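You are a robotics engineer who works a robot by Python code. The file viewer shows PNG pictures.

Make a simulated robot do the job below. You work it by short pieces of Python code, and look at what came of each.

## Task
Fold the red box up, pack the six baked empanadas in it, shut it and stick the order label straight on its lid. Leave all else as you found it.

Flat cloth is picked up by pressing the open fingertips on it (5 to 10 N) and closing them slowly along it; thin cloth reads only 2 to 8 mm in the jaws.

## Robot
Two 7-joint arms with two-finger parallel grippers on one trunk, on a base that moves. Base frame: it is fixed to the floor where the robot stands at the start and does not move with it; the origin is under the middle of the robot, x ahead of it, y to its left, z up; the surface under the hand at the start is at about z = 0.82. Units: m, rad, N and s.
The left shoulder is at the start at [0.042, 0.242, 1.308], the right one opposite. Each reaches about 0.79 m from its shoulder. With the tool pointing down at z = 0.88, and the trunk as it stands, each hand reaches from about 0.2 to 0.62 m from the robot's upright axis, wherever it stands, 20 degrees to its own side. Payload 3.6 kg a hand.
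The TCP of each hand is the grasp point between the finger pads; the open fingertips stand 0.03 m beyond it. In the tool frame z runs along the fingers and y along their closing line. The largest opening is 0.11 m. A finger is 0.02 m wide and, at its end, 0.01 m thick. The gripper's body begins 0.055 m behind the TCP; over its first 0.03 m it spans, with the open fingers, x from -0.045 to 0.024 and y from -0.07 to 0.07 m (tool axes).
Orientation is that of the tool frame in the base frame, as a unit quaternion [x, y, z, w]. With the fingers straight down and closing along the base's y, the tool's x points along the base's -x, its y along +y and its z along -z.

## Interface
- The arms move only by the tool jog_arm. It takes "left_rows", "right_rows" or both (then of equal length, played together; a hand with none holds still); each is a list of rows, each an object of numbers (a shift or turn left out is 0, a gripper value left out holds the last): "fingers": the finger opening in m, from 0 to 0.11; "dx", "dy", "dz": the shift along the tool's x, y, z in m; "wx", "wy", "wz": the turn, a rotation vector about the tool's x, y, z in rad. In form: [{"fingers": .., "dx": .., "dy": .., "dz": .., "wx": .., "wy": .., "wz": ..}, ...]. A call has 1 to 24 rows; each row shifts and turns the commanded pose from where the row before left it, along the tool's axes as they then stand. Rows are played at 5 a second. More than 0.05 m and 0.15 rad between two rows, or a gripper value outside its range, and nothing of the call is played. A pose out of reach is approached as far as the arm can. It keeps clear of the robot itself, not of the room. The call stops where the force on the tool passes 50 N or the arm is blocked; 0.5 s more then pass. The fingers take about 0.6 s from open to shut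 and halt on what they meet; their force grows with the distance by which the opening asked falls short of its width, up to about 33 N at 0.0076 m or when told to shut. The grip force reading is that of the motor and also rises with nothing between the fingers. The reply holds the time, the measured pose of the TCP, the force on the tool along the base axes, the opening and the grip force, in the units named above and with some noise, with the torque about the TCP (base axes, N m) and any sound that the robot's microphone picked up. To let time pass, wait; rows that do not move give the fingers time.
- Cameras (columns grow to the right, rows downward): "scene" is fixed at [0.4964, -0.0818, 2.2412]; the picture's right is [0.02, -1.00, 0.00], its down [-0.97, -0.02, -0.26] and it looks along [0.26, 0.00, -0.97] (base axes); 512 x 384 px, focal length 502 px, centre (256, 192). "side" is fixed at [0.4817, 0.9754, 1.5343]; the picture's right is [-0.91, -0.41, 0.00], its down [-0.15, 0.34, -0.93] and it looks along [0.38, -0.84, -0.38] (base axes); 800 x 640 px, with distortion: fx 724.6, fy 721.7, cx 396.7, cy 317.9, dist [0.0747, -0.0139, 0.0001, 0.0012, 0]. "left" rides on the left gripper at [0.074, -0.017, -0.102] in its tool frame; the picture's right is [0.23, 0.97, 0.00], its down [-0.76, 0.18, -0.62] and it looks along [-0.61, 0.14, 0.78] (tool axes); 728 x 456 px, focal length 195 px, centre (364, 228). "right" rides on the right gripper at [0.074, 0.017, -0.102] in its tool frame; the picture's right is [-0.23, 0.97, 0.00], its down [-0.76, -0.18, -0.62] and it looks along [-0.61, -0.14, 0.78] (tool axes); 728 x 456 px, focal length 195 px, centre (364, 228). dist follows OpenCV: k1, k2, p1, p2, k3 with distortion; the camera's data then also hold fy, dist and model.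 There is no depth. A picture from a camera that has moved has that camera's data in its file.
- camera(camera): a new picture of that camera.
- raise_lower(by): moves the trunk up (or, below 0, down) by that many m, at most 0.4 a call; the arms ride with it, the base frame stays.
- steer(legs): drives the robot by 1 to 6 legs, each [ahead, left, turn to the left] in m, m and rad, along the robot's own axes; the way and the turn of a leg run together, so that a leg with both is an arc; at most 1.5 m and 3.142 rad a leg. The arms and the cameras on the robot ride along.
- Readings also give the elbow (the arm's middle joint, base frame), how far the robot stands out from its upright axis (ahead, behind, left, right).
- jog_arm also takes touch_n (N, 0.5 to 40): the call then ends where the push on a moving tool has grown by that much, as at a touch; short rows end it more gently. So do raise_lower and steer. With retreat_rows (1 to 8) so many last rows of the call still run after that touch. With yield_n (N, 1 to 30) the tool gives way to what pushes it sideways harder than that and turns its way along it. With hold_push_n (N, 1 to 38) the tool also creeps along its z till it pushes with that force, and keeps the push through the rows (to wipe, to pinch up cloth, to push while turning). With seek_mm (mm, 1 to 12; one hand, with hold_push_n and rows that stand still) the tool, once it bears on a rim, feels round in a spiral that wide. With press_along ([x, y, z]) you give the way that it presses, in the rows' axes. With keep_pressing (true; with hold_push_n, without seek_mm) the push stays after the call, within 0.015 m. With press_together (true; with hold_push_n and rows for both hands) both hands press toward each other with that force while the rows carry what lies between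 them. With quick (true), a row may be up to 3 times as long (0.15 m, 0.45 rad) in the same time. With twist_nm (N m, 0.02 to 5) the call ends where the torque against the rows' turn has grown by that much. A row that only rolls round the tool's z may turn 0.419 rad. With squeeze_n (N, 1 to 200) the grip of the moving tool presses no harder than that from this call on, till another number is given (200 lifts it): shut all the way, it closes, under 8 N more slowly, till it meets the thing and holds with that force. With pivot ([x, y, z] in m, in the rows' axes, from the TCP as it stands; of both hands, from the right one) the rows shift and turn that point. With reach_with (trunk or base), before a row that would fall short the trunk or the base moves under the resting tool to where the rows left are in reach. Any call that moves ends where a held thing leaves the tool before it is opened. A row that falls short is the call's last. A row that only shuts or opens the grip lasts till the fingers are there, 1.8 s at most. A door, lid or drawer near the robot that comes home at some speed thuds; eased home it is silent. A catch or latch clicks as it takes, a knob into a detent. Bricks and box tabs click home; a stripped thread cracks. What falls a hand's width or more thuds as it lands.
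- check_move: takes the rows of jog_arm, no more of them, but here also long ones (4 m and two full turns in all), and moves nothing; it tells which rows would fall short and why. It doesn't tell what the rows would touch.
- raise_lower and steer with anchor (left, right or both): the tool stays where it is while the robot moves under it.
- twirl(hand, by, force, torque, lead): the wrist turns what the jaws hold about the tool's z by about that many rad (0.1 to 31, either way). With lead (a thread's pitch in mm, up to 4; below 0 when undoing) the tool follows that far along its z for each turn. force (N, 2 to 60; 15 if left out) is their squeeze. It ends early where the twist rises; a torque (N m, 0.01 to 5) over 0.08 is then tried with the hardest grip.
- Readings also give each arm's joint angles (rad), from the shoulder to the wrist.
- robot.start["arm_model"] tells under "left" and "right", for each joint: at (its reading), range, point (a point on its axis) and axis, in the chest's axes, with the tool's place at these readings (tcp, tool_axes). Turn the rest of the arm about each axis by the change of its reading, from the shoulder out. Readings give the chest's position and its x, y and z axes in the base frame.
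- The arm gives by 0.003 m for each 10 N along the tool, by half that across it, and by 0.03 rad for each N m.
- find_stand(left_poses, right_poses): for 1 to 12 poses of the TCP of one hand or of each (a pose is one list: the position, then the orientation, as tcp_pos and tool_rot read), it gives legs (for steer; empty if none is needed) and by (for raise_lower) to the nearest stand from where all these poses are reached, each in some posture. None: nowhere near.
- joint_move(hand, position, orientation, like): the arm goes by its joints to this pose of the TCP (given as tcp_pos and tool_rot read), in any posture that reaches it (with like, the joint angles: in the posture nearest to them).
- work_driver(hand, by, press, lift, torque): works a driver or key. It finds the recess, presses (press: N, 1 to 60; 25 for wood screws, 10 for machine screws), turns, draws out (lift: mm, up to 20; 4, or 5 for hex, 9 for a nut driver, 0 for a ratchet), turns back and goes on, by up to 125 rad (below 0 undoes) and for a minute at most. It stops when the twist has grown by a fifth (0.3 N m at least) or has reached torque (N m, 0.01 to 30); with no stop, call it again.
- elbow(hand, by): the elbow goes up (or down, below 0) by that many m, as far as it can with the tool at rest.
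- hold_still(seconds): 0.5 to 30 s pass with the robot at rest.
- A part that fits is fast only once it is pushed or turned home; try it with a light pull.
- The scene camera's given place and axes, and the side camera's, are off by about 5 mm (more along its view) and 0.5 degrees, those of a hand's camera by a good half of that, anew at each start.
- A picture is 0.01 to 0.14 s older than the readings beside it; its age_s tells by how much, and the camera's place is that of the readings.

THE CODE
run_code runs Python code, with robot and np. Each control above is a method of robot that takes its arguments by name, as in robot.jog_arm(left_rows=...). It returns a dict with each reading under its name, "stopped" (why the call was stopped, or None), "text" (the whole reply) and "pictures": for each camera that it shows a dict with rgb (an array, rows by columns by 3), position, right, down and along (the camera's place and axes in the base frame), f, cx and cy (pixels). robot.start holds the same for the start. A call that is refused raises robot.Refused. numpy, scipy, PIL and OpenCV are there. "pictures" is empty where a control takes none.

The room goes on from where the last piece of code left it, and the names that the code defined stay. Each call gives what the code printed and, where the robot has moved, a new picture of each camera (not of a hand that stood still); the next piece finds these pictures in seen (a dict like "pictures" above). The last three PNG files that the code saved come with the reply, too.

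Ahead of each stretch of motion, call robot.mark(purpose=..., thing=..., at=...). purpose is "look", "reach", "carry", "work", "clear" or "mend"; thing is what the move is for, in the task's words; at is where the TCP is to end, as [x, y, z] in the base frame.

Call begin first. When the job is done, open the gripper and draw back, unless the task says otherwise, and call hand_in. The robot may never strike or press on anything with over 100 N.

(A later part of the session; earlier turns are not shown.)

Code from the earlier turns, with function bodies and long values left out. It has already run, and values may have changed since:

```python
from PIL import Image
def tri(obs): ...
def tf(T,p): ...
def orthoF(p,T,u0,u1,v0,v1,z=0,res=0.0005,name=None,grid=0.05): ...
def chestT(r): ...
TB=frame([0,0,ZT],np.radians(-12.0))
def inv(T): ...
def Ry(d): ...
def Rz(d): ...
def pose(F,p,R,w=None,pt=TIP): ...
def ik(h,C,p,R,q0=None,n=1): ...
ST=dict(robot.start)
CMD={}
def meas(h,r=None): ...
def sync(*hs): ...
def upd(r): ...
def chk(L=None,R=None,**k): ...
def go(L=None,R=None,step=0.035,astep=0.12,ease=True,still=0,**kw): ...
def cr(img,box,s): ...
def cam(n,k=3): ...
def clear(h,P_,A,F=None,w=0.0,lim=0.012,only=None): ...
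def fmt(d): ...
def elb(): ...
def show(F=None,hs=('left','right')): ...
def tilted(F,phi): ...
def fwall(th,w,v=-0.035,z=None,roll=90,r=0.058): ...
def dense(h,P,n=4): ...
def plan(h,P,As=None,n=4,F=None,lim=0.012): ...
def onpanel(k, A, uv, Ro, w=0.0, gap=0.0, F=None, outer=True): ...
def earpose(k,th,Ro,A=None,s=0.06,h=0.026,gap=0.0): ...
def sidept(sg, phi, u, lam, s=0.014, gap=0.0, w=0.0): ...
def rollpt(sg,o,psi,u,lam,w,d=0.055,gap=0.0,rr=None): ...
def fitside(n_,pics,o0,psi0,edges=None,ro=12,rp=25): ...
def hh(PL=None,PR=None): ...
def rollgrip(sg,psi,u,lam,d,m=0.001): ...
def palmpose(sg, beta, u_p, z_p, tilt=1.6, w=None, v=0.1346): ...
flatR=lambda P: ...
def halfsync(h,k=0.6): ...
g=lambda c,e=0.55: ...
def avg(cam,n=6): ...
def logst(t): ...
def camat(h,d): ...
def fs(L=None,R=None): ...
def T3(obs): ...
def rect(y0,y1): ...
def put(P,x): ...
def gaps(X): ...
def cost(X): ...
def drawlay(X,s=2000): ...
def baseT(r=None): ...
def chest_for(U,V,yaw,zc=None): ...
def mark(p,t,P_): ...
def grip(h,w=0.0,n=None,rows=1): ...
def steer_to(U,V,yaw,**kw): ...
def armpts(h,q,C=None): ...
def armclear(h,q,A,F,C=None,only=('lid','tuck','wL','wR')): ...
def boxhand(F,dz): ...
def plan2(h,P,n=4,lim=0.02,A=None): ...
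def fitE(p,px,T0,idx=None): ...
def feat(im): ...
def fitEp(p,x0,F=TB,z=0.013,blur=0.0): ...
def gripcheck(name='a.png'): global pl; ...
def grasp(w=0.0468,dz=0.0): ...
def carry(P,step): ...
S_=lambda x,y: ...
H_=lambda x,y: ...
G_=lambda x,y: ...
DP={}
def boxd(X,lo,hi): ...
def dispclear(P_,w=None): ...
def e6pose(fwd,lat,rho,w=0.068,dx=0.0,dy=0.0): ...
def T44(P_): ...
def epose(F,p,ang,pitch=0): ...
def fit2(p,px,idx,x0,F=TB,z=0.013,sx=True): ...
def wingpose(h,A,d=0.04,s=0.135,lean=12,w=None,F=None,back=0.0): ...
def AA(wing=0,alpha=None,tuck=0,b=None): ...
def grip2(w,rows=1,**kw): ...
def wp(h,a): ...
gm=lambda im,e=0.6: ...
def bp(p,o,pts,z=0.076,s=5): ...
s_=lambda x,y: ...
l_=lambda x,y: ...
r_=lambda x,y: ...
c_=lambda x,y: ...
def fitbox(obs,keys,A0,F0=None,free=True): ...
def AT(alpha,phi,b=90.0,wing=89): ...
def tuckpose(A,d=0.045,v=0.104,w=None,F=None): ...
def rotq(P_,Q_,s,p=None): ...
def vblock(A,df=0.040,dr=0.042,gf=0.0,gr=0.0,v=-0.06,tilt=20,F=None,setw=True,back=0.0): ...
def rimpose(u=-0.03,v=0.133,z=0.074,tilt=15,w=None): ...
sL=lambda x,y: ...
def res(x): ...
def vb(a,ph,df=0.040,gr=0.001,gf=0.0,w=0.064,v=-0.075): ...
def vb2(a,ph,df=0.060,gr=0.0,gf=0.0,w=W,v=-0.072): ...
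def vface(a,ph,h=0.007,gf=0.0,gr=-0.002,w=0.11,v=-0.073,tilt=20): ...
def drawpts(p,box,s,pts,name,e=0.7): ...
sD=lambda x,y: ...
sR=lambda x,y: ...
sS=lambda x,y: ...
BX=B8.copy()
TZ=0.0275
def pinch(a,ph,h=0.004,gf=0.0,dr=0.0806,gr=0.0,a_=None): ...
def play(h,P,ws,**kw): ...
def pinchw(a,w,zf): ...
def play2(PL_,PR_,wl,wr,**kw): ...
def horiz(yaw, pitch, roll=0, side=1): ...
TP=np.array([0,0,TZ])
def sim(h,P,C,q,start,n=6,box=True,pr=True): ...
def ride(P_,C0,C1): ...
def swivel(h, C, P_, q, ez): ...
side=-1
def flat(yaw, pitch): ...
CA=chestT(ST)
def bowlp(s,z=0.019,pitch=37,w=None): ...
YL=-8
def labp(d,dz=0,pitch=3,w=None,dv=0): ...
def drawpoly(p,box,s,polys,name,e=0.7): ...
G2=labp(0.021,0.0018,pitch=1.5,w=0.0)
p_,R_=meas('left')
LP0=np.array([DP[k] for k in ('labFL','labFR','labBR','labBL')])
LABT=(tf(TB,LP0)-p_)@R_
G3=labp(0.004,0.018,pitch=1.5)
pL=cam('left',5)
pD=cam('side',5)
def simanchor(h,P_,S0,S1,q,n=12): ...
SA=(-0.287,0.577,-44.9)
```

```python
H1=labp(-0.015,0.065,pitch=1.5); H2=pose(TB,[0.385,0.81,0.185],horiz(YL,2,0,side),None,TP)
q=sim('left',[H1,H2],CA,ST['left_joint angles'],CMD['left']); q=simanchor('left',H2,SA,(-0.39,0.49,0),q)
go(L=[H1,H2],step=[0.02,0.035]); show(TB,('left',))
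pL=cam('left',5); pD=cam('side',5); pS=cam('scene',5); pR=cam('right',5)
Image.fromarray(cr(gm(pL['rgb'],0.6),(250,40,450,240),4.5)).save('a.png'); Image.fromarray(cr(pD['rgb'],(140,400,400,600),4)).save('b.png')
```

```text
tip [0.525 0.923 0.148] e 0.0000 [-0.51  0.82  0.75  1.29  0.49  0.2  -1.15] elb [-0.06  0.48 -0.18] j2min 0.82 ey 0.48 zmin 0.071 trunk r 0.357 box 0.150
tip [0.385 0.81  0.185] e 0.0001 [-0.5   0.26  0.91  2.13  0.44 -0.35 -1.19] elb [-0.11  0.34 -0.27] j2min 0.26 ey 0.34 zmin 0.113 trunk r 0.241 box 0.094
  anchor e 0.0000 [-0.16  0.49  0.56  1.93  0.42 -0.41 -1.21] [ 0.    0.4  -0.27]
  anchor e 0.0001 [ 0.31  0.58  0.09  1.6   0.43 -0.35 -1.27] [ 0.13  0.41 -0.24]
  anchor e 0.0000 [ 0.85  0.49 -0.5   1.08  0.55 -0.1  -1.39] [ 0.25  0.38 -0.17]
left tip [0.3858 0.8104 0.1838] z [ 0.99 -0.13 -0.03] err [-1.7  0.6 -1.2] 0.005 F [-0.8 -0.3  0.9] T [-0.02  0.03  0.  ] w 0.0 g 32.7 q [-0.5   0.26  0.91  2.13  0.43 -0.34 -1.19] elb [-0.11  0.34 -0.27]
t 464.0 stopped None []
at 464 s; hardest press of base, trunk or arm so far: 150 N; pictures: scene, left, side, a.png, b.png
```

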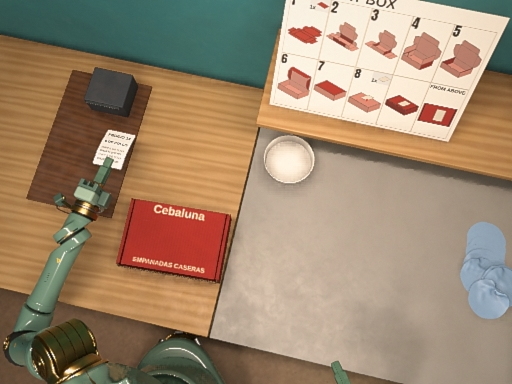

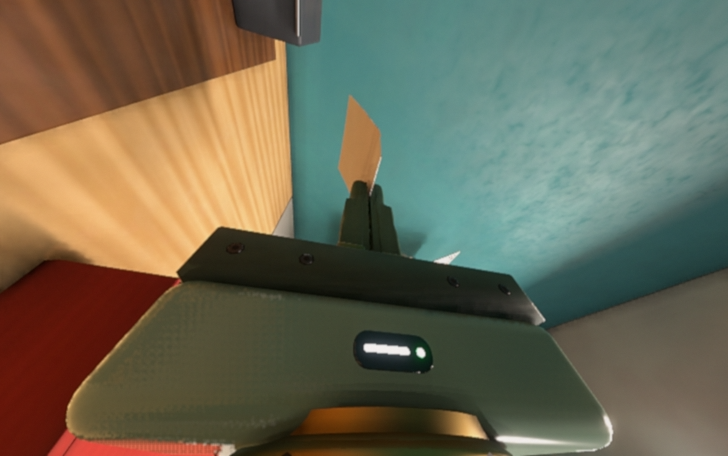

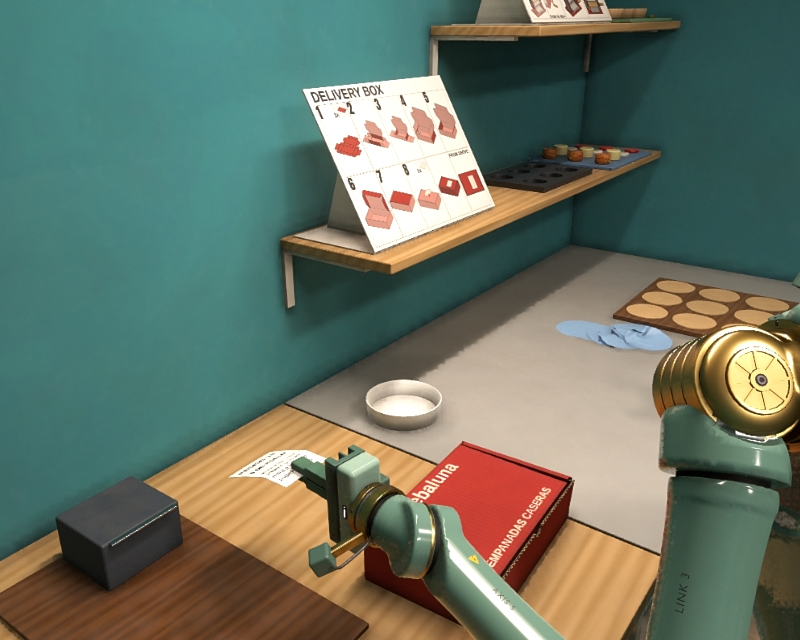

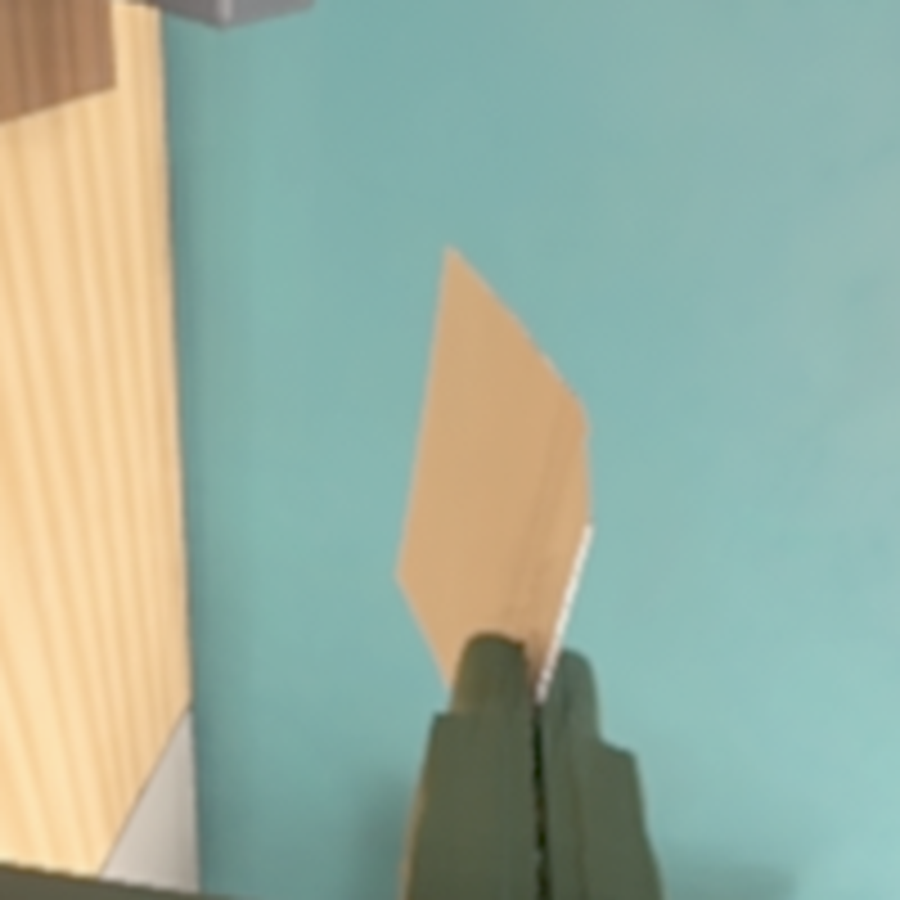

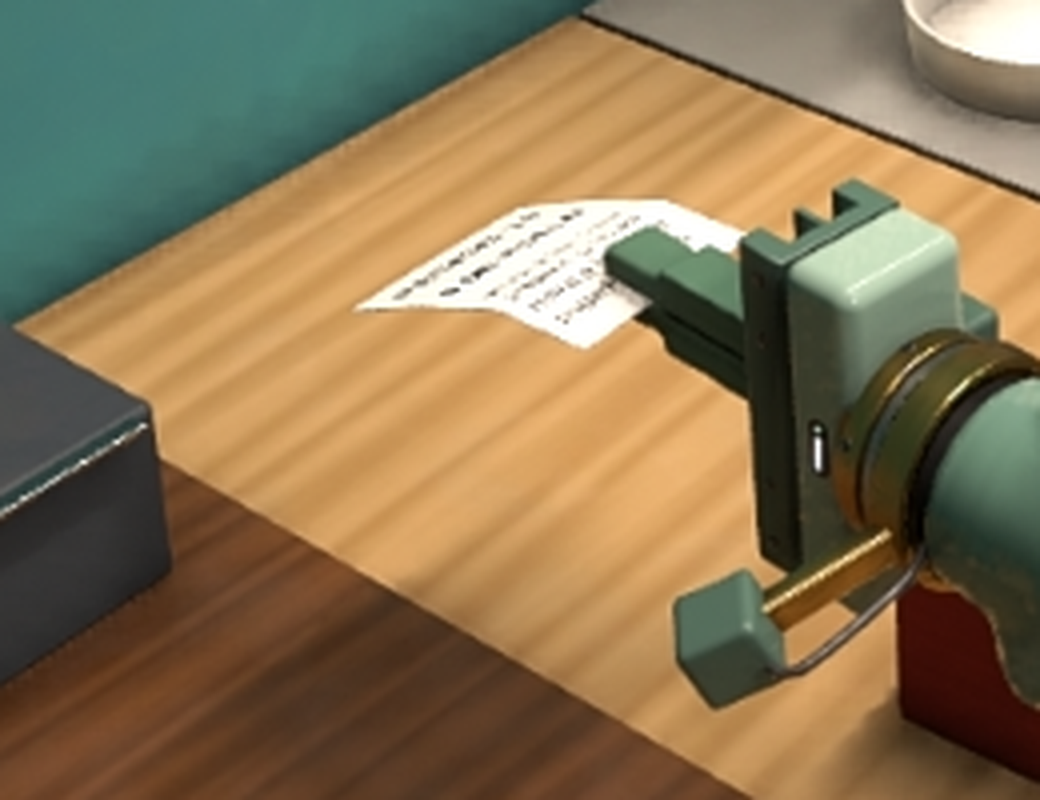

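```python
sL=lambda x,y:(250+x/4.5,40+y/4.5); sD=lambda x,y:(140+x/4,400+y/4); p_,R_=meas('left'); LH={}
for k,a,b in [('BL',(449,243),(354,309)),('BR',(396,572),(520,207)),('HL',(588,420),(490,308)),('FL',(593,525),(585,349))]:
    X,e=tri([(pL,*sL(*a)),(pD,*sD(*b))]); LH[k]=R_.T@(X-p_); print(k,np.round(LH[k],4),np.round(tf(inv(TB),X),4),e)
Image.fromarray(cr(pS['rgb'],(80,120,150,185),12)).save('c.png')
r=steer_to(-0.39,0.49,0,anchor='left'); sync(); show(TB)
```

```text
BL [ 0.053  -0.0238  0.1099] [0.4712 0.8524 0.1572] [array([-0. , -0.1]), array([ 0. , -0.1])]
BR [-0.0216 -0.0246  0.1213] [0.4724 0.7769 0.156 ] [array([0. , 0.3]), array([-0.2,  0.1])]
HL [0.0437 0.0029 0.0419] [0.4035 0.8521 0.1862] [array([-0.6, -3.3]), array([ 1.4, -1.1])]
FL [0.0396 0.0023 0.0018] [0.3632 0.8534 0.1871] [array([-0.1, -0.8]), array([ 0.3, -0.2])]
base [-0.393  0.493] -0.0
left tip [0.3862 0.8102 0.1835] z [ 0.99 -0.14 -0.03] err [0. 0. 0.] 0.0 F [-0.2 -0.   0.5] T [-0.01 -0.   -0.01] w 0.0 g 32.9 q [ 0.86  0.5  -0.52  1.07  0.48 -0.09 -1.31] elb [ 0.25  0.38 -0.16]
right tip [0.1256 0.4014 0.1789] z [ 0.19  0.87 -0.46] err [0. 0. 0.] 0.0 F [-0.   0.2 -0.5] T [ 0.01 -0.03 -0.01] w 0.0 g 18.7 q [ 1.07  0.86 -1.08  1.75  2.2  -0.9   2.48] elb [ 0.22 -0.46 -0.09]
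t 470.9 stopped None []
at 471 s; hardest press of base, trunk or arm so far: 150 N; pictures: scene, right, side, c.png
```

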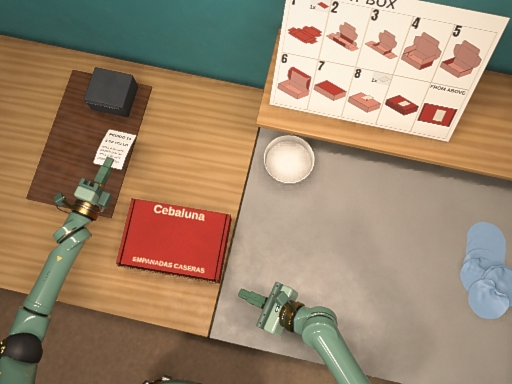

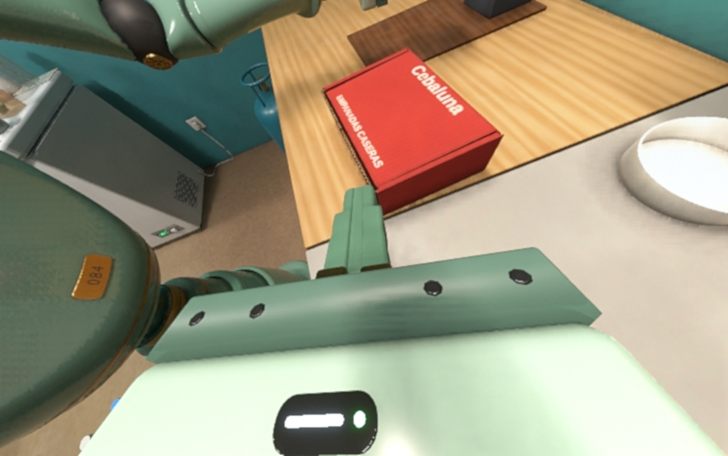

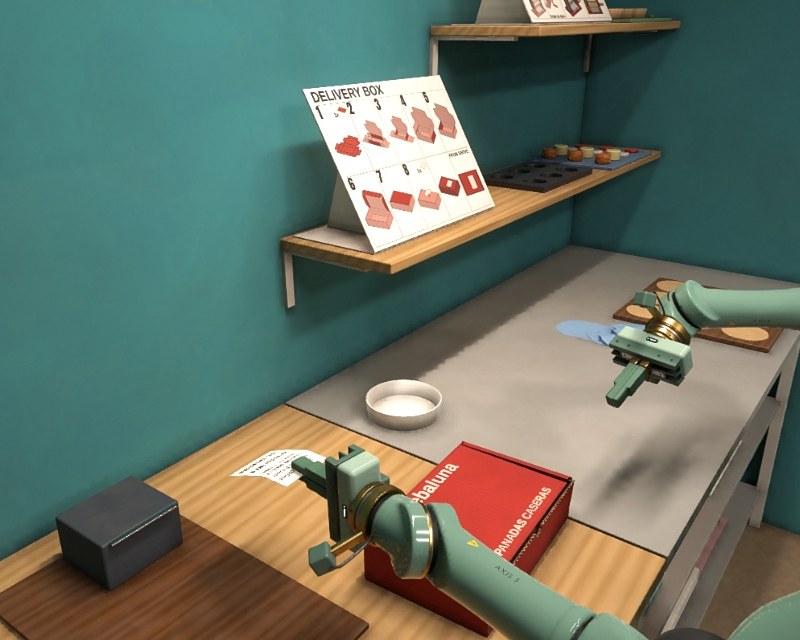

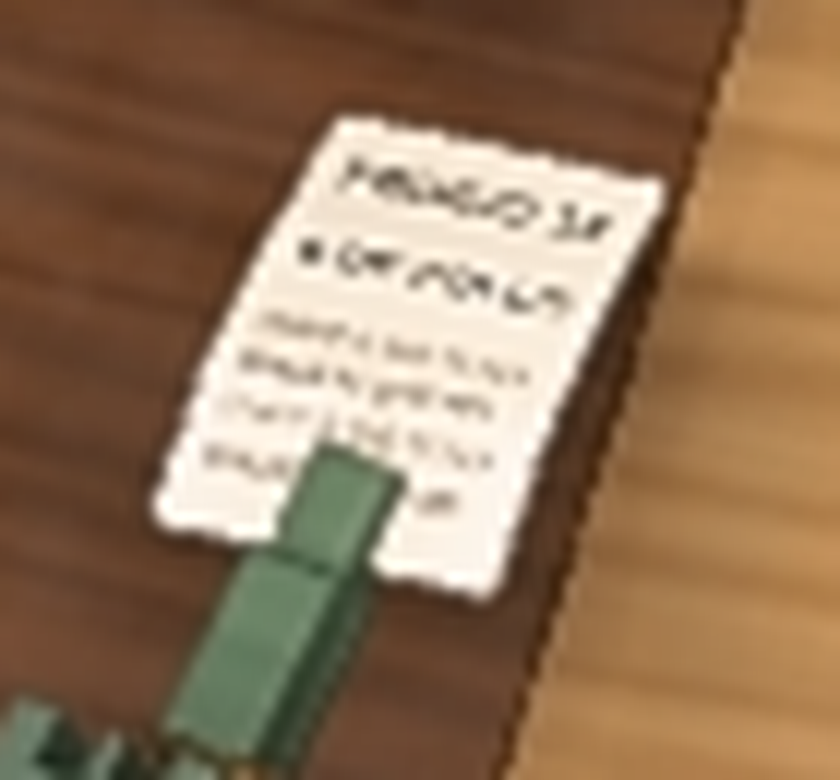

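```python
pS=cam('scene',9); pD=cam('side',9); pR=cam('right',7)
Image.fromarray(np.vstack([cr(pS['rgb'],(375,85,465,135),11),cr(pD['rgb'],(420,160,500,205),12.375)[:,:990]])).save('a.png')
A9=AT(0,90)
im=orthoF(pS,BX,-0.12,0.12,-0.16,0.16,z=0.075,res=0.0004,grid=0.05); im2=orthoF(pR,BX,-0.12,0.12,-0.16,0.16,z=0.075,res=0.0004,grid=0.05)
Image.fromarray(np.vstack([im,im2])).save('b.png')
```

```text
at 471 s; hardest press of base, trunk or arm so far: 150 N; pictures: a.png, b.png
```

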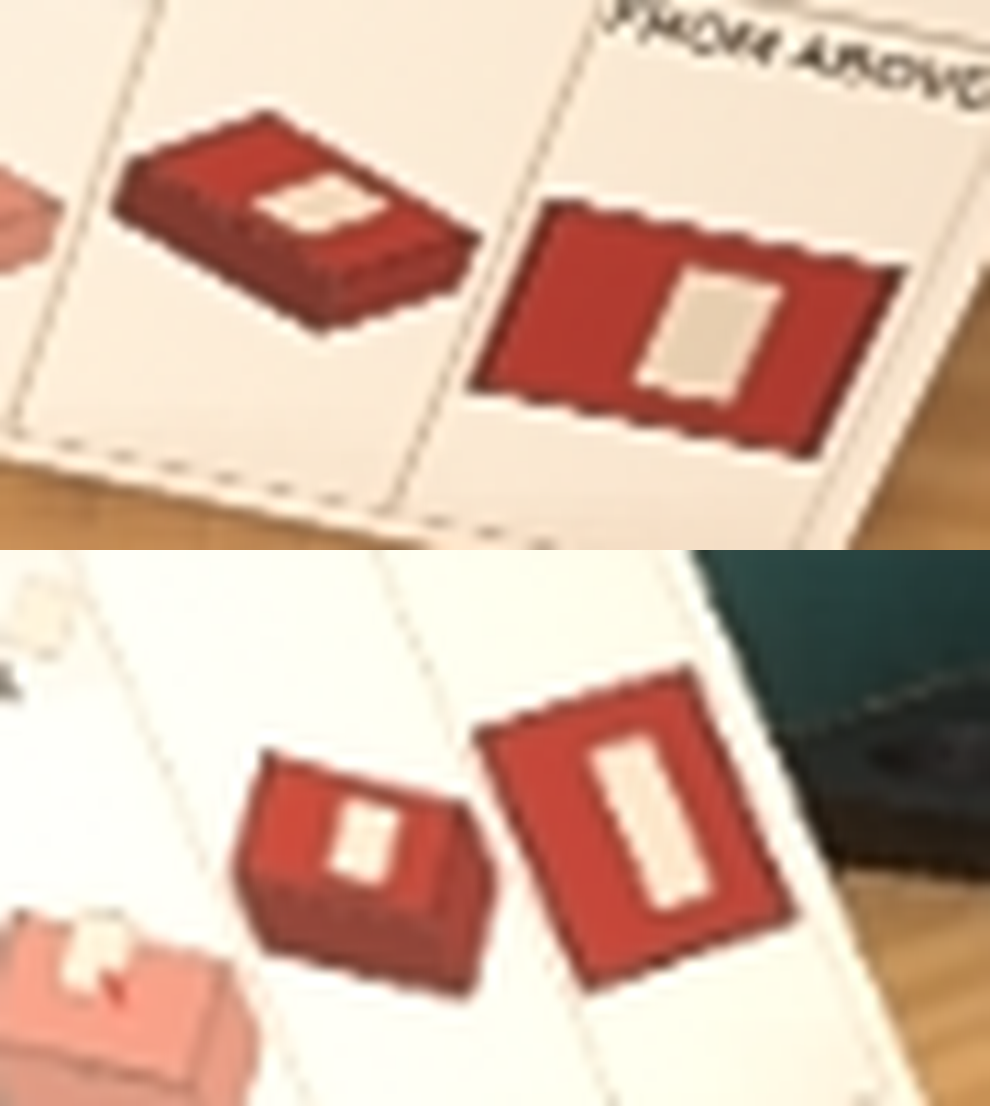

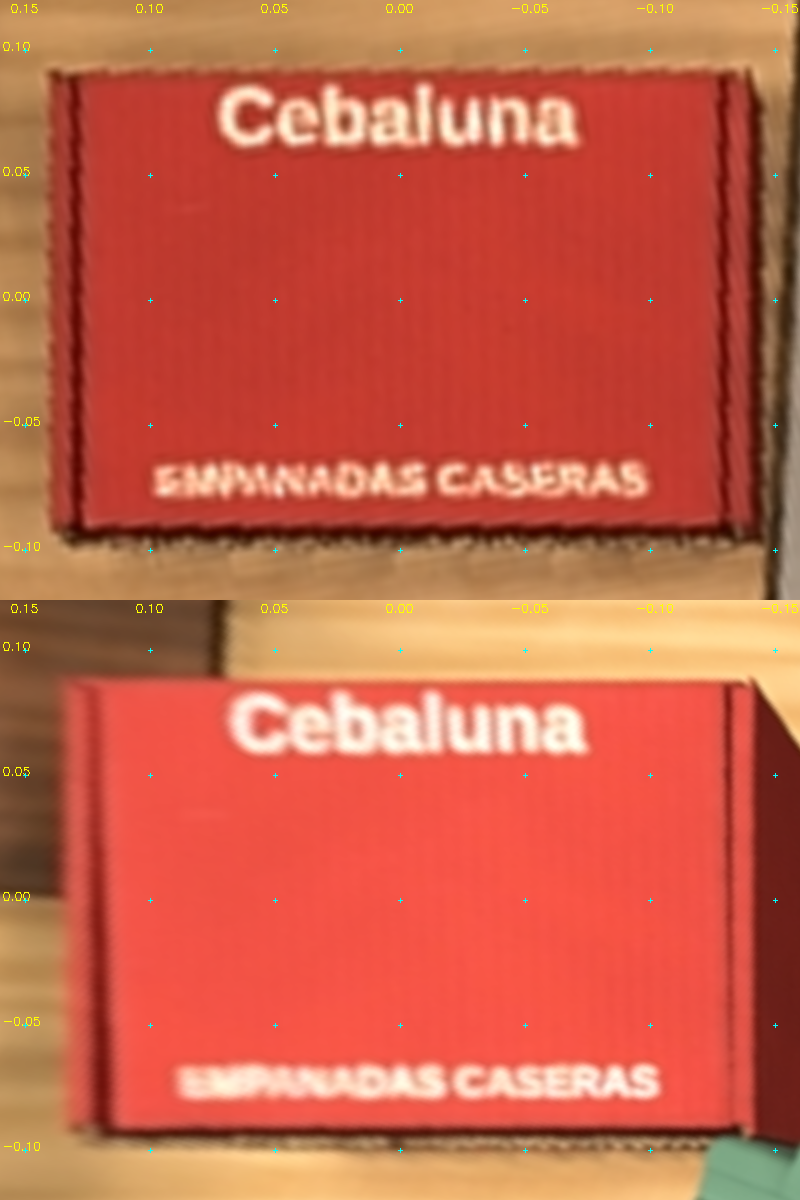

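```python
CB=chestT(ST); aL=np.radians(7.6); AXL=np.array([np.sin(aL),0,np.cos(aL)]); FE=np.array([0.0005,0,0.008])
def layp(ufront,zfront,pitch,w=None,v=-0.0195,dyaw=0):
    Rm=Rz(dyaw)@Ry(pitch)@horiz(-7.6,0,0,side); return pose(BX,[ufront,v,zfront],Rm,w,FE)
print(np.round(inv(BX)[:3,:3]@layp(0,0,5)[1]@AXL,3))
LY1=layp(-0.050,0.120,3); LY2=layp(-0.0505,0.1065,4); LY3=layp(-0.0555,0.0955,11)
for x in (LY1,LY2,LY3):
    print('far end',np.round(tf(inv(BX),x[0]+x[1]@((LH['BL']+LH['BR'])/2)),4),{k:round(d*1000,1) for k,d in clear('left',x,A9,BX,w=0.001,lim=0.02).items()})
print({k:round(d*1000,1) for k,d in clear('left',LY3,A9,BX,w=0.007,lim=0.02).items()})
LM=pose(TB,[0.27,0.68,0.17],horiz(-6,2,0,side),None,TP)
for ez in (None,-0.12,-0.10):
    q=np.array(ST['left_joint angles']) if ez is None else swivel('left',CB,CMD['left'],ST['left_joint angles'],ez); print(ez,np.round(q,2))
    sim('left',[LM,LY1,LY3,layp(-0.11,0.10,11)],CB,q,CMD['left'],n=8)
def pressp(u,z,v=-0.0195,yaw=55,pitch=38,roll=0,w=None): return pose(BX,[u,v,z],flat(yaw,pitch)@Rz(roll),w,[-0.01,0,TZ])
RP1=pressp(0.030,0.135,v=-0.06); RP2=pressp(0.046,0.088); RP3=pressp(0.046,0.075)
sim('right',[RP1,RP2,RP3,pressp(0,0.075),pressp(-0.042,0.075)],CB,ST['right_joint angles'],CMD['right'])
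```

```text
[ 0.996  0.    -0.087]
far end [ 0.0572 -0.0187  0.0901] {'body:f': np.float64(14.8)}
far end [ 0.0562 -0.0187  0.0748] {'fin:f': np.float64(14.2), 'fin:lid': np.float64(9.7), 'fin:tuck': np.float64(13.7), 'body:f': np.float64(15.3)}
far end [ 0.0465 -0.0187  0.051 ] {'fin:f': np.float64(7.3), 'fin:lid': np.float64(1.2), 'fin:tuck': np.float64(6.0)}
{'fin:f': np.float64(4.3), 'fin:lid': np.float64(0.0), 'fin:tuck': np.float64(3.0)}
None [ 0.86  0.5  -0.52  1.07  0.48 -0.09 -1.31]
tip [0.27 0.68 0.17] e 0.0000 [ 0.37  0.06 -0.14  1.71  0.08 -0.48 -1.32] elb [ 0.16  0.26 -0.28] j2min 0.06 ey 0.26 zmin 0.106 trunk r 0.211 box 0.057
tip [0.206 0.592 0.119] e 0.0000 [ 0.13 -0.26 -0.15  1.75 -0.26 -0.32 -1.41] elb [ 0.09  0.16 -0.29] j2min -0.26 ey 0.16 zmin 0.084 trunk r 0.127 box 0.051
tip [0.2   0.591 0.092] e 0.0001 [ 0.13 -0.27 -0.15  1.77 -0.19 -0.49 -1.38] elb [ 0.09  0.16 -0.29] j2min -0.27 ey 0.16 zmin 0.080 trunk r 0.126 box 0.062
tip [0.146 0.588 0.096] e 0.0001 [-0.05 -0.27 -0.21  1.95 -0.21 -0.51 -1.39] elb [ 0.03  0.15 -0.3 ] j2min -0.27 ey 0.15 zmin 0.080 trunk r 0.103 box 0.069
-0.12 [ 1.04  0.66 -1.01  1.07 -1.03 -0.22  0.65]
tip [0.27 0.68 0.17] e 0.0000 [ 0.9   0.71 -1.19  1.71 -0.38 -0.94  0.34] elb [ 0.23  0.43 -0.15] j2min 0.70 ey 0.42 zmin 0.134 trunk r 0.389 box 0.057
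tip [0.206 0.592 0.119] e 0.0000 [ 0.74  0.51 -1.22  1.75 -0.46 -1.22  0.36] elb [ 0.22  0.37 -0.21] j2min 0.51 ey 0.37 zmin 0.085 trunk r 0.302 box 0.051
tip [0.2   0.591 0.092] e 0.0001 [ 0.73  0.51 -1.21  1.77 -0.29 -1.23  0.29] elb [ 0.22  0.37 -0.21] j2min 0.51 ey 0.37 zmin 0.080 trunk r 0.302 box 0.062
tip [0.146 0.588 0.096] e 0.0001 [ 0.62  0.55 -1.22  1.95 -0.31 -1.36  0.29] elb [ 0.19  0.38 -0.22] j2min 0.52 ey 0.37 zmin 0.080 trunk r 0.288 box 0.069
-0.1 [ 1.12  0.69 -1.2   1.07 -1.04 -0.31  0.84]
tip [0.27 0.68 0.17] e 0.0000 [ 0.99  0.73 -1.31  1.71 -0.36 -0.99  0.44] elb [ 0.23  0.43 -0.13] j2min 0.73 ey 0.43 zmin 0.134 trunk r 0.418 box 0.057
tip [0.206 0.592 0.119] e 0.0000 [ 0.82  0.53 -1.33  1.75 -0.41 -1.29  0.45] elb [ 0.23  0.37 -0.19] j2min 0.53 ey 0.37 zmin 0.085 trunk r 0.319 box 0.051
tip [0.2   0.591 0.092] e 0.0001 [ 0.81  0.53 -1.32  1.77 -0.25 -1.28  0.38] elb [ 0.23  0.38 -0.19] j2min 0.53 ey 0.37 zmin 0.080 trunk r 0.319 box 0.062
tip [0.146 0.588 0.096] e 0.0001 [ 0.71  0.57 -1.32  1.95 -0.26 -1.43  0.38] elb [ 0.21  0.39 -0.21] j2min 0.54 ey 0.38 zmin 0.080 trunk r 0.289 box 0.069
tip [0.272 0.563 0.143] e 0.0001 [ 1.48  0.18 -1.6   1.04  1.81 -0.6   3.  ] elb [ 0.33 -0.27 -0.03] j2min 0.18 ey 0.27 zmin 0.198 trunk r 9.000 box 0.121
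tip [0.286 0.604 0.096] e 0.0001 [ 1.36 -0.07 -1.49  0.64  1.92 -0.62  2.7 ] elb [ 0.32 -0.19 -0.06] j2min -0.07 ey 0.19 zmin 0.151 trunk r 0.537 box 0.073
tip [0.286 0.604 0.083] e 0.0001 [ 1.34 -0.09 -1.46  0.58  1.94 -0.62  2.63] elb [ 0.32 -0.18 -0.07] j2min -0.09 ey 0.18 zmin 0.138 trunk r 0.528 box 0.060
tip [0.24  0.602 0.083] e 0.0001 [ 1.58  0.04 -2.06  1.03  1.96 -0.22  3.  ] elb [ 0.33 -0.23 -0.01] j2min -0.05 ey 0.20 zmin 0.138 trunk r 0.478 box 0.060
tip [0.198 0.599 0.083] e 0.0001 [ 1.85 -0.08 -2.51  1.3   2.21  0.19  2.99] elb [ 0.32 -0.2   0.06] j2min -0.08 ey 0.20 zmin 0.138 trunk r 0.432 box 0.060
(PL=None, PR=None)
at 471 s; hardest press of base, trunk or arm so far: 150 N; pictures: none, as the robot has not moved
```

```python
def pressp(u,z,v=-0.0195,yaw=58,pitch=38,roll=0,w=None):
    Rm=flat(yaw,pitch)@Rz(roll); c=np.array([[-0.01,s*0.0085,TZ] for s in (1,-1)]); pt=c[np.argmin((c@Rm.T)[:,2])] if abs(roll)>2 else c.mean(0)
    return pose(BX,[u,v,z],Rm,w,pt)
LY3=layp(-0.0552,0.0972,11)
for yaw,pitch,roll in [(58,38,0),(58,38,-15),(55,38,-20),(62,35,-8)]:
    kw=dict(yaw=yaw,pitch=pitch,roll=roll); print(kw)
    PP=[pressp(0.030,0.135,v=-0.06,**kw),pressp(0.046,0.075,**kw),pressp(0,0.075,**kw),pressp(-0.045,0.075,**kw)]
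    sim('right',PP,CB,ST['right_joint angles'],CMD['right']); print('hh',round(hh((LY3[0],LY3[1],0.007),(PP[1][0],PP[1][1],0.0)),3),round(hh(layp(-0.11,0.102,11,0.007),(PP[3][0],PP[3][1],0.0)),3),round(hh(layp(-0.14,0.11,11,0.007),(PP[3][0],PP[3][1],0.0)),3))
```

```text
{'yaw': 58, 'pitch': 38, 'roll': 0}
tip [0.272 0.563 0.143] e 0.0001 [ 1.36  0.15 -1.33  0.99  1.74 -0.79  2.91] elb [ 0.33 -0.26 -0.06] j2min 0.15 ey 0.26 zmin 0.198 trunk r 9.000 box 0.121
tip [0.285 0.604 0.083] e 0.0001 [ 1.29 -0.14 -1.21  0.48  1.86 -0.75  2.5 ] elb [ 0.32 -0.17 -0.07] j2min -0.14 ey 0.17 zmin 0.138 trunk r 0.536 box 0.060
tip [0.239 0.602 0.083] e 0.0001 [ 1.27  0.09 -1.42  0.99  1.58 -0.63  2.97] elb [ 0.32 -0.24 -0.09] j2min -0.08 ey 0.19 zmin 0.138 trunk r 0.485 box 0.060
tip [0.194 0.599 0.083] e 0.0001 [ 0.78 -0.07 -0.63  1.28  1.05 -1.2   3.  ] elb [ 0.25 -0.2  -0.2 ] j2min -0.07 ey 0.20 zmin 0.137 trunk r 0.223 box 0.060
hh 0.021 0.01 0.014
{'yaw': 58, 'pitch': 38, 'roll': -15}
tip [0.277 0.561 0.144] e 0.0001 [ 1.35  0.14 -1.29  0.95  1.74 -0.82  2.62] elb [ 0.33 -0.26 -0.06] j2min 0.14 ey 0.26 zmin 0.199 trunk r 9.000 box 0.123
tip [0.291 0.603 0.084] e 0.0001 [ 1.3  -0.19 -1.14  0.37  1.87 -0.78  2.15] elb [ 0.31 -0.16 -0.07] j2min -0.19 ey 0.16 zmin 0.139 trunk r 0.543 box 0.061
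tip [0.245 0.6   0.084] e 0.0001 [ 1.26  0.08 -1.37  0.96  1.59 -0.66  2.67] elb [ 0.32 -0.24 -0.09] j2min -0.11 ey 0.18 zmin 0.139 trunk r 0.493 box 0.061
tip [0.2   0.598 0.084] e 0.0001 [ 1.21  0.19 -1.39  1.26  1.31 -0.69  3.  ] elb [ 0.31 -0.27 -0.11] j2min 0.10 ey 0.24 zmin 0.139 trunk r 0.445 box 0.061
hh 0.025 0.016 0.016
{'yaw': 55, 'pitch': 38, 'roll': -20}
tip [0.276 0.562 0.145] e 0.0001 [ 1.35  0.15 -1.31  1.01  1.64 -0.79  2.66] elb [ 0.33 -0.26 -0.06] j2min 0.15 ey 0.26 zmin 0.200 trunk r 9.000 box 0.123
tip [0.29  0.603 0.085] e 0.0001 [ 1.28 -0.13 -1.21  0.52  1.75 -0.72  2.26] elb [ 0.32 -0.17 -0.08] j2min -0.13 ey 0.17 zmin 0.140 trunk r 0.535 box 0.062
tip [0.244 0.6   0.085] e 0.0001 [ 1.26  0.09 -1.4   1.01  1.46 -0.64  2.75] elb [ 0.32 -0.24 -0.09] j2min -0.08 ey 0.19 zmin 0.140 trunk r 0.484 box 0.062
tip [0.199 0.598 0.085] e 0.0001 [ 1.11  0.17 -1.24  1.3   1.17 -0.8   3.  ] elb [ 0.3  -0.27 -0.13] j2min 0.11 ey 0.25 zmin 0.140 trunk r 0.340 box 0.062
hh 0.021 0.012 0.013
{'yaw': 62, 'pitch': 35, 'roll': -8}
tip [0.278 0.56  0.144] e 0.0001 [ 1.32  0.13 -1.23  0.89  1.87 -0.84  2.52] elb [ 0.33 -0.25 -0.07] j2min 0.13 ey 0.25 zmin 0.192 trunk r 9.000 box 0.118
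tip [0.291 0.602 0.084] e 0.0035 [ 1.32 -0.25 -1.04  0.19  2.03 -0.85  1.99] elb [ 0.31 -0.14 -0.06] j2min -0.25 ey 0.14 zmin 0.133 trunk r 0.542 box 0.055
tip [0.245 0.599 0.084] e 0.0001 [ 1.22  0.07 -1.3   0.9   1.75 -0.68  2.53] elb [ 0.32 -0.24 -0.1 ] j2min -0.17 ey 0.16 zmin 0.132 trunk r 0.497 box 0.054
tip [0.201 0.597 0.084] e 0.0000 [ 1.22  0.21 -1.42  1.22  1.5  -0.59  2.87] elb [ 0.31 -0.28 -0.1 ] j2min 0.10 ey 0.24 zmin 0.132 trunk r 0.417 box 0.054
hh 0.029 0.019 0.022
at 471 s; hardest press of base, trunk or arm so far: 150 N; pictures: none, as the robot has not moved
```

```python
kw=dict(yaw=56,pitch=36,roll=-12)
mark('carry','order label',LY3)
upd(robot.elbow(hand='left',by=0.05)); sync('left'); show(TB,('left',))
RPm=pose(TB,[0.19,0.47,0.17],flat(68,31)@Rz(-6),None,TP); RP1=pressp(0.035,0.125,v=-0.085,**kw)
qq=sim('left',[LM,LY1,LY3],CB,ST['left_joint angles'],CMD['left'],n=8)
sim('right',[RPm,RP1,pressp(0.046,0.075,v=-0.033,**kw)],CB,ST['right_joint angles'],CMD['right'])
print([round(hh((a[0],a[1],0.0),(b[0],b[1],0.0)),3) for a,b in zip(dense('left',[LM,LY1],3),dense('right',[RPm,RP1],3))])
chk(L=[LM,LY1],R=[RPm,RP1])
```

```text
left tip [0.386  0.8104 0.1839] z [ 0.99 -0.14 -0.03] err [0. 0. 0.] 0.0 F [-0.5 -0.1  0.4] T [0.02 0.   0.02] w 0.0 g 33.2 q [ 1.05  0.66 -1.04  1.07 -1.01 -0.24  0.66] elb [ 0.25  0.42 -0.11]
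t 472.8 stopped None []
tip [0.27 0.68 0.17] e 0.0000 [ 0.91  0.72 -1.2   1.71 -0.38 -0.95  0.35] elb [ 0.23  0.43 -0.15] j2min 0.71 ey 0.42 zmin 0.134 trunk r 0.390 box 0.057
tip [0.206 0.592 0.119] e 0.0000 [ 0.74  0.51 -1.23  1.75 -0.45 -1.23  0.37] elb [ 0.22  0.37 -0.2 ] j2min 0.51 ey 0.37 zmin 0.085 trunk r 0.302 box 0.051
tip [0.2   0.591 0.094] e 0.0001 [ 0.74  0.51 -1.22  1.77 -0.28 -1.23  0.3 ] elb [ 0.22  0.37 -0.2 ] j2min 0.51 ey 0.37 zmin 0.081 trunk r 0.302 box 0.062
tip [0.19 0.47 0.17] e 0.0000 [ 1.22  0.61 -1.23  1.57  1.81 -0.77  2.73] elb [ 0.28 -0.4  -0.08] j2min 0.61 ey 0.40 zmin 0.209 trunk r 9.000 box 0.172
tip [0.284 0.535 0.134] e 0.0001 [ 1.3   0.2  -1.26  0.99  1.73 -0.77  2.63] elb [ 0.32 -0.28 -0.07] j2min 0.20 ey 0.28 zmin 0.185 trunk r 9.000 box 0.115
tip [0.292 0.588 0.084] e 0.0001 [ 1.26 -0.07 -1.19  0.58  1.79 -0.71  2.33] elb [ 0.32 -0.19 -0.08] j2min -0.07 ey 0.19 zmin 0.135 trunk r 0.533 box 0.057
[np.float64(0.314), np.float64(0.238), np.float64(0.166), np.float64(0.13), np.float64(0.088), np.float64(0.076)]
check: every row is in reach
at 473 s; hardest press of base, trunk or arm so far: 150 N; pictures: scene, side
```

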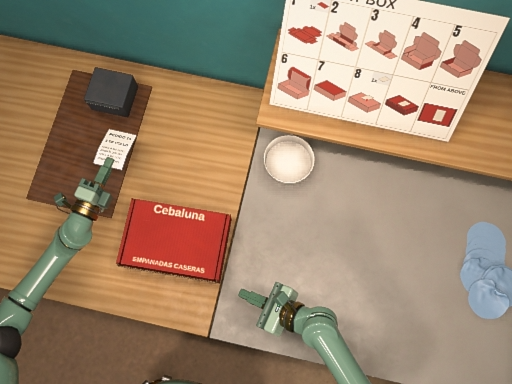

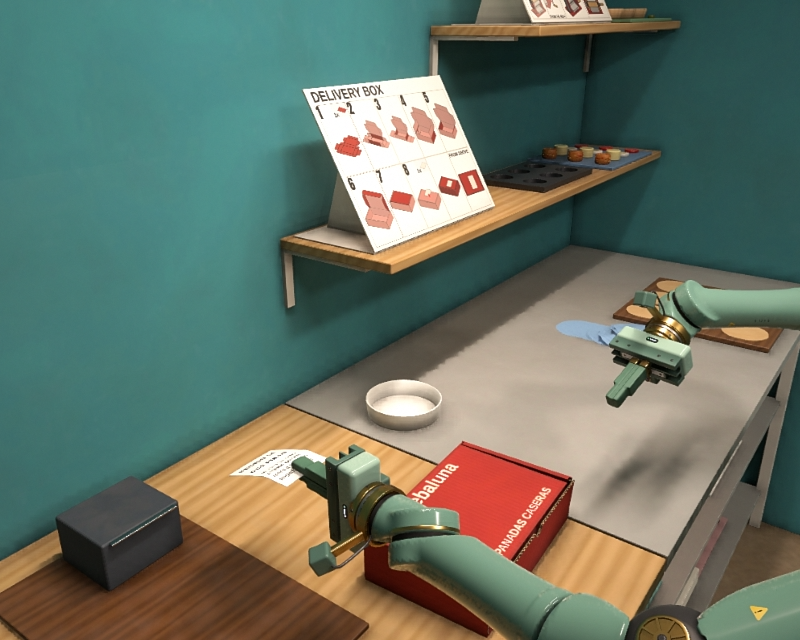

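```python
LM=pose(TB,[0.265,0.69,0.178],horiz(-6,2,0,side),None,TP); LM2=layp(-0.048,0.150,3,v=-0.008)
RPm2=pressp(0.005,0.145,v=-0.105,yaw=60,pitch=34,roll=-9)
cl=[{k:round(d*1000) for k,d in clear('left',x,A9,BX,lim=0.03).items()} for x in dense('left',[LM,LM2,LY1],4)]; print(cl)
if min([min(c.values()) for c in cl if c]+[99])>=10:
    go(L=[LM,LM2,LY1],R=[RPm,RPm2,RP1],step=[0.035,0.03,0.015],still=2); show(BX)
pS=cam('scene',7); pD=cam('side',7); pR=cam('right',7); pL=cam('left',5)
Image.fromarray(cr(gm(pR['rgb'],0.9),(200,0,560,260),2.9)).save('a.png'); Image.fromarray(cr(pD['rgb'],(350,400,650,640),3.4)).save('b.png'); Image.fromarray(cr(pS['rgb'],(105,185,245,300),7)).save('c.png')
```

```text
[{}, {}, {}, {}, {}, {}, {'body:f': 28, 'body:lid': 26, 'body:tuck': 29}, {'body:f': 25, 'body:lid': 29, 'body:tuck': 29}, {'body:f': 20, 'body:lid': 25, 'body:tuck': 24}, {'body:f': 16, 'body:lid': 23, 'body:tuck': 21}, {'body:f': 15, 'body:lid': 24, 'body:tuck': 21}, {'fin:f': 28, 'fin:lid': 23, 'fin:tuck': 27, 'body:f': 15, 'body:lid': 24, 'body:tuck': 21}]
left tip [-0.0284 -0.0242  0.1189] z [ 0.99 -0.13 -0.05] err [-0.1 -1.3  0.1] 0.003 F [-0.2 -0.9  0.2] T [0.02 0.01 0.02] w 0.0 g 33.0 q [ 0.76  0.51 -1.25  1.75 -0.44 -1.24  0.38] elb [ 0.22  0.37 -0.2 ]
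right tip [ 0.0473 -0.0827  0.1325] z [ 0.46  0.67 -0.59] err [ 2.1 -1.5 -0.4] 0.004 F [-0.4  0.3  0. ] T [ 0.    0.   -0.01] w 0.0 g 18.6 q [ 1.3   0.2  -1.25  0.99  1.72 -0.77  2.62] elb [ 0.32 -0.28 -0.07]
t 476.1 stopped None []
at 476 s; hardest press of base, trunk or arm so far: 150 N; pictures: scene, right, left, side, a.png, b.png, c.png
```

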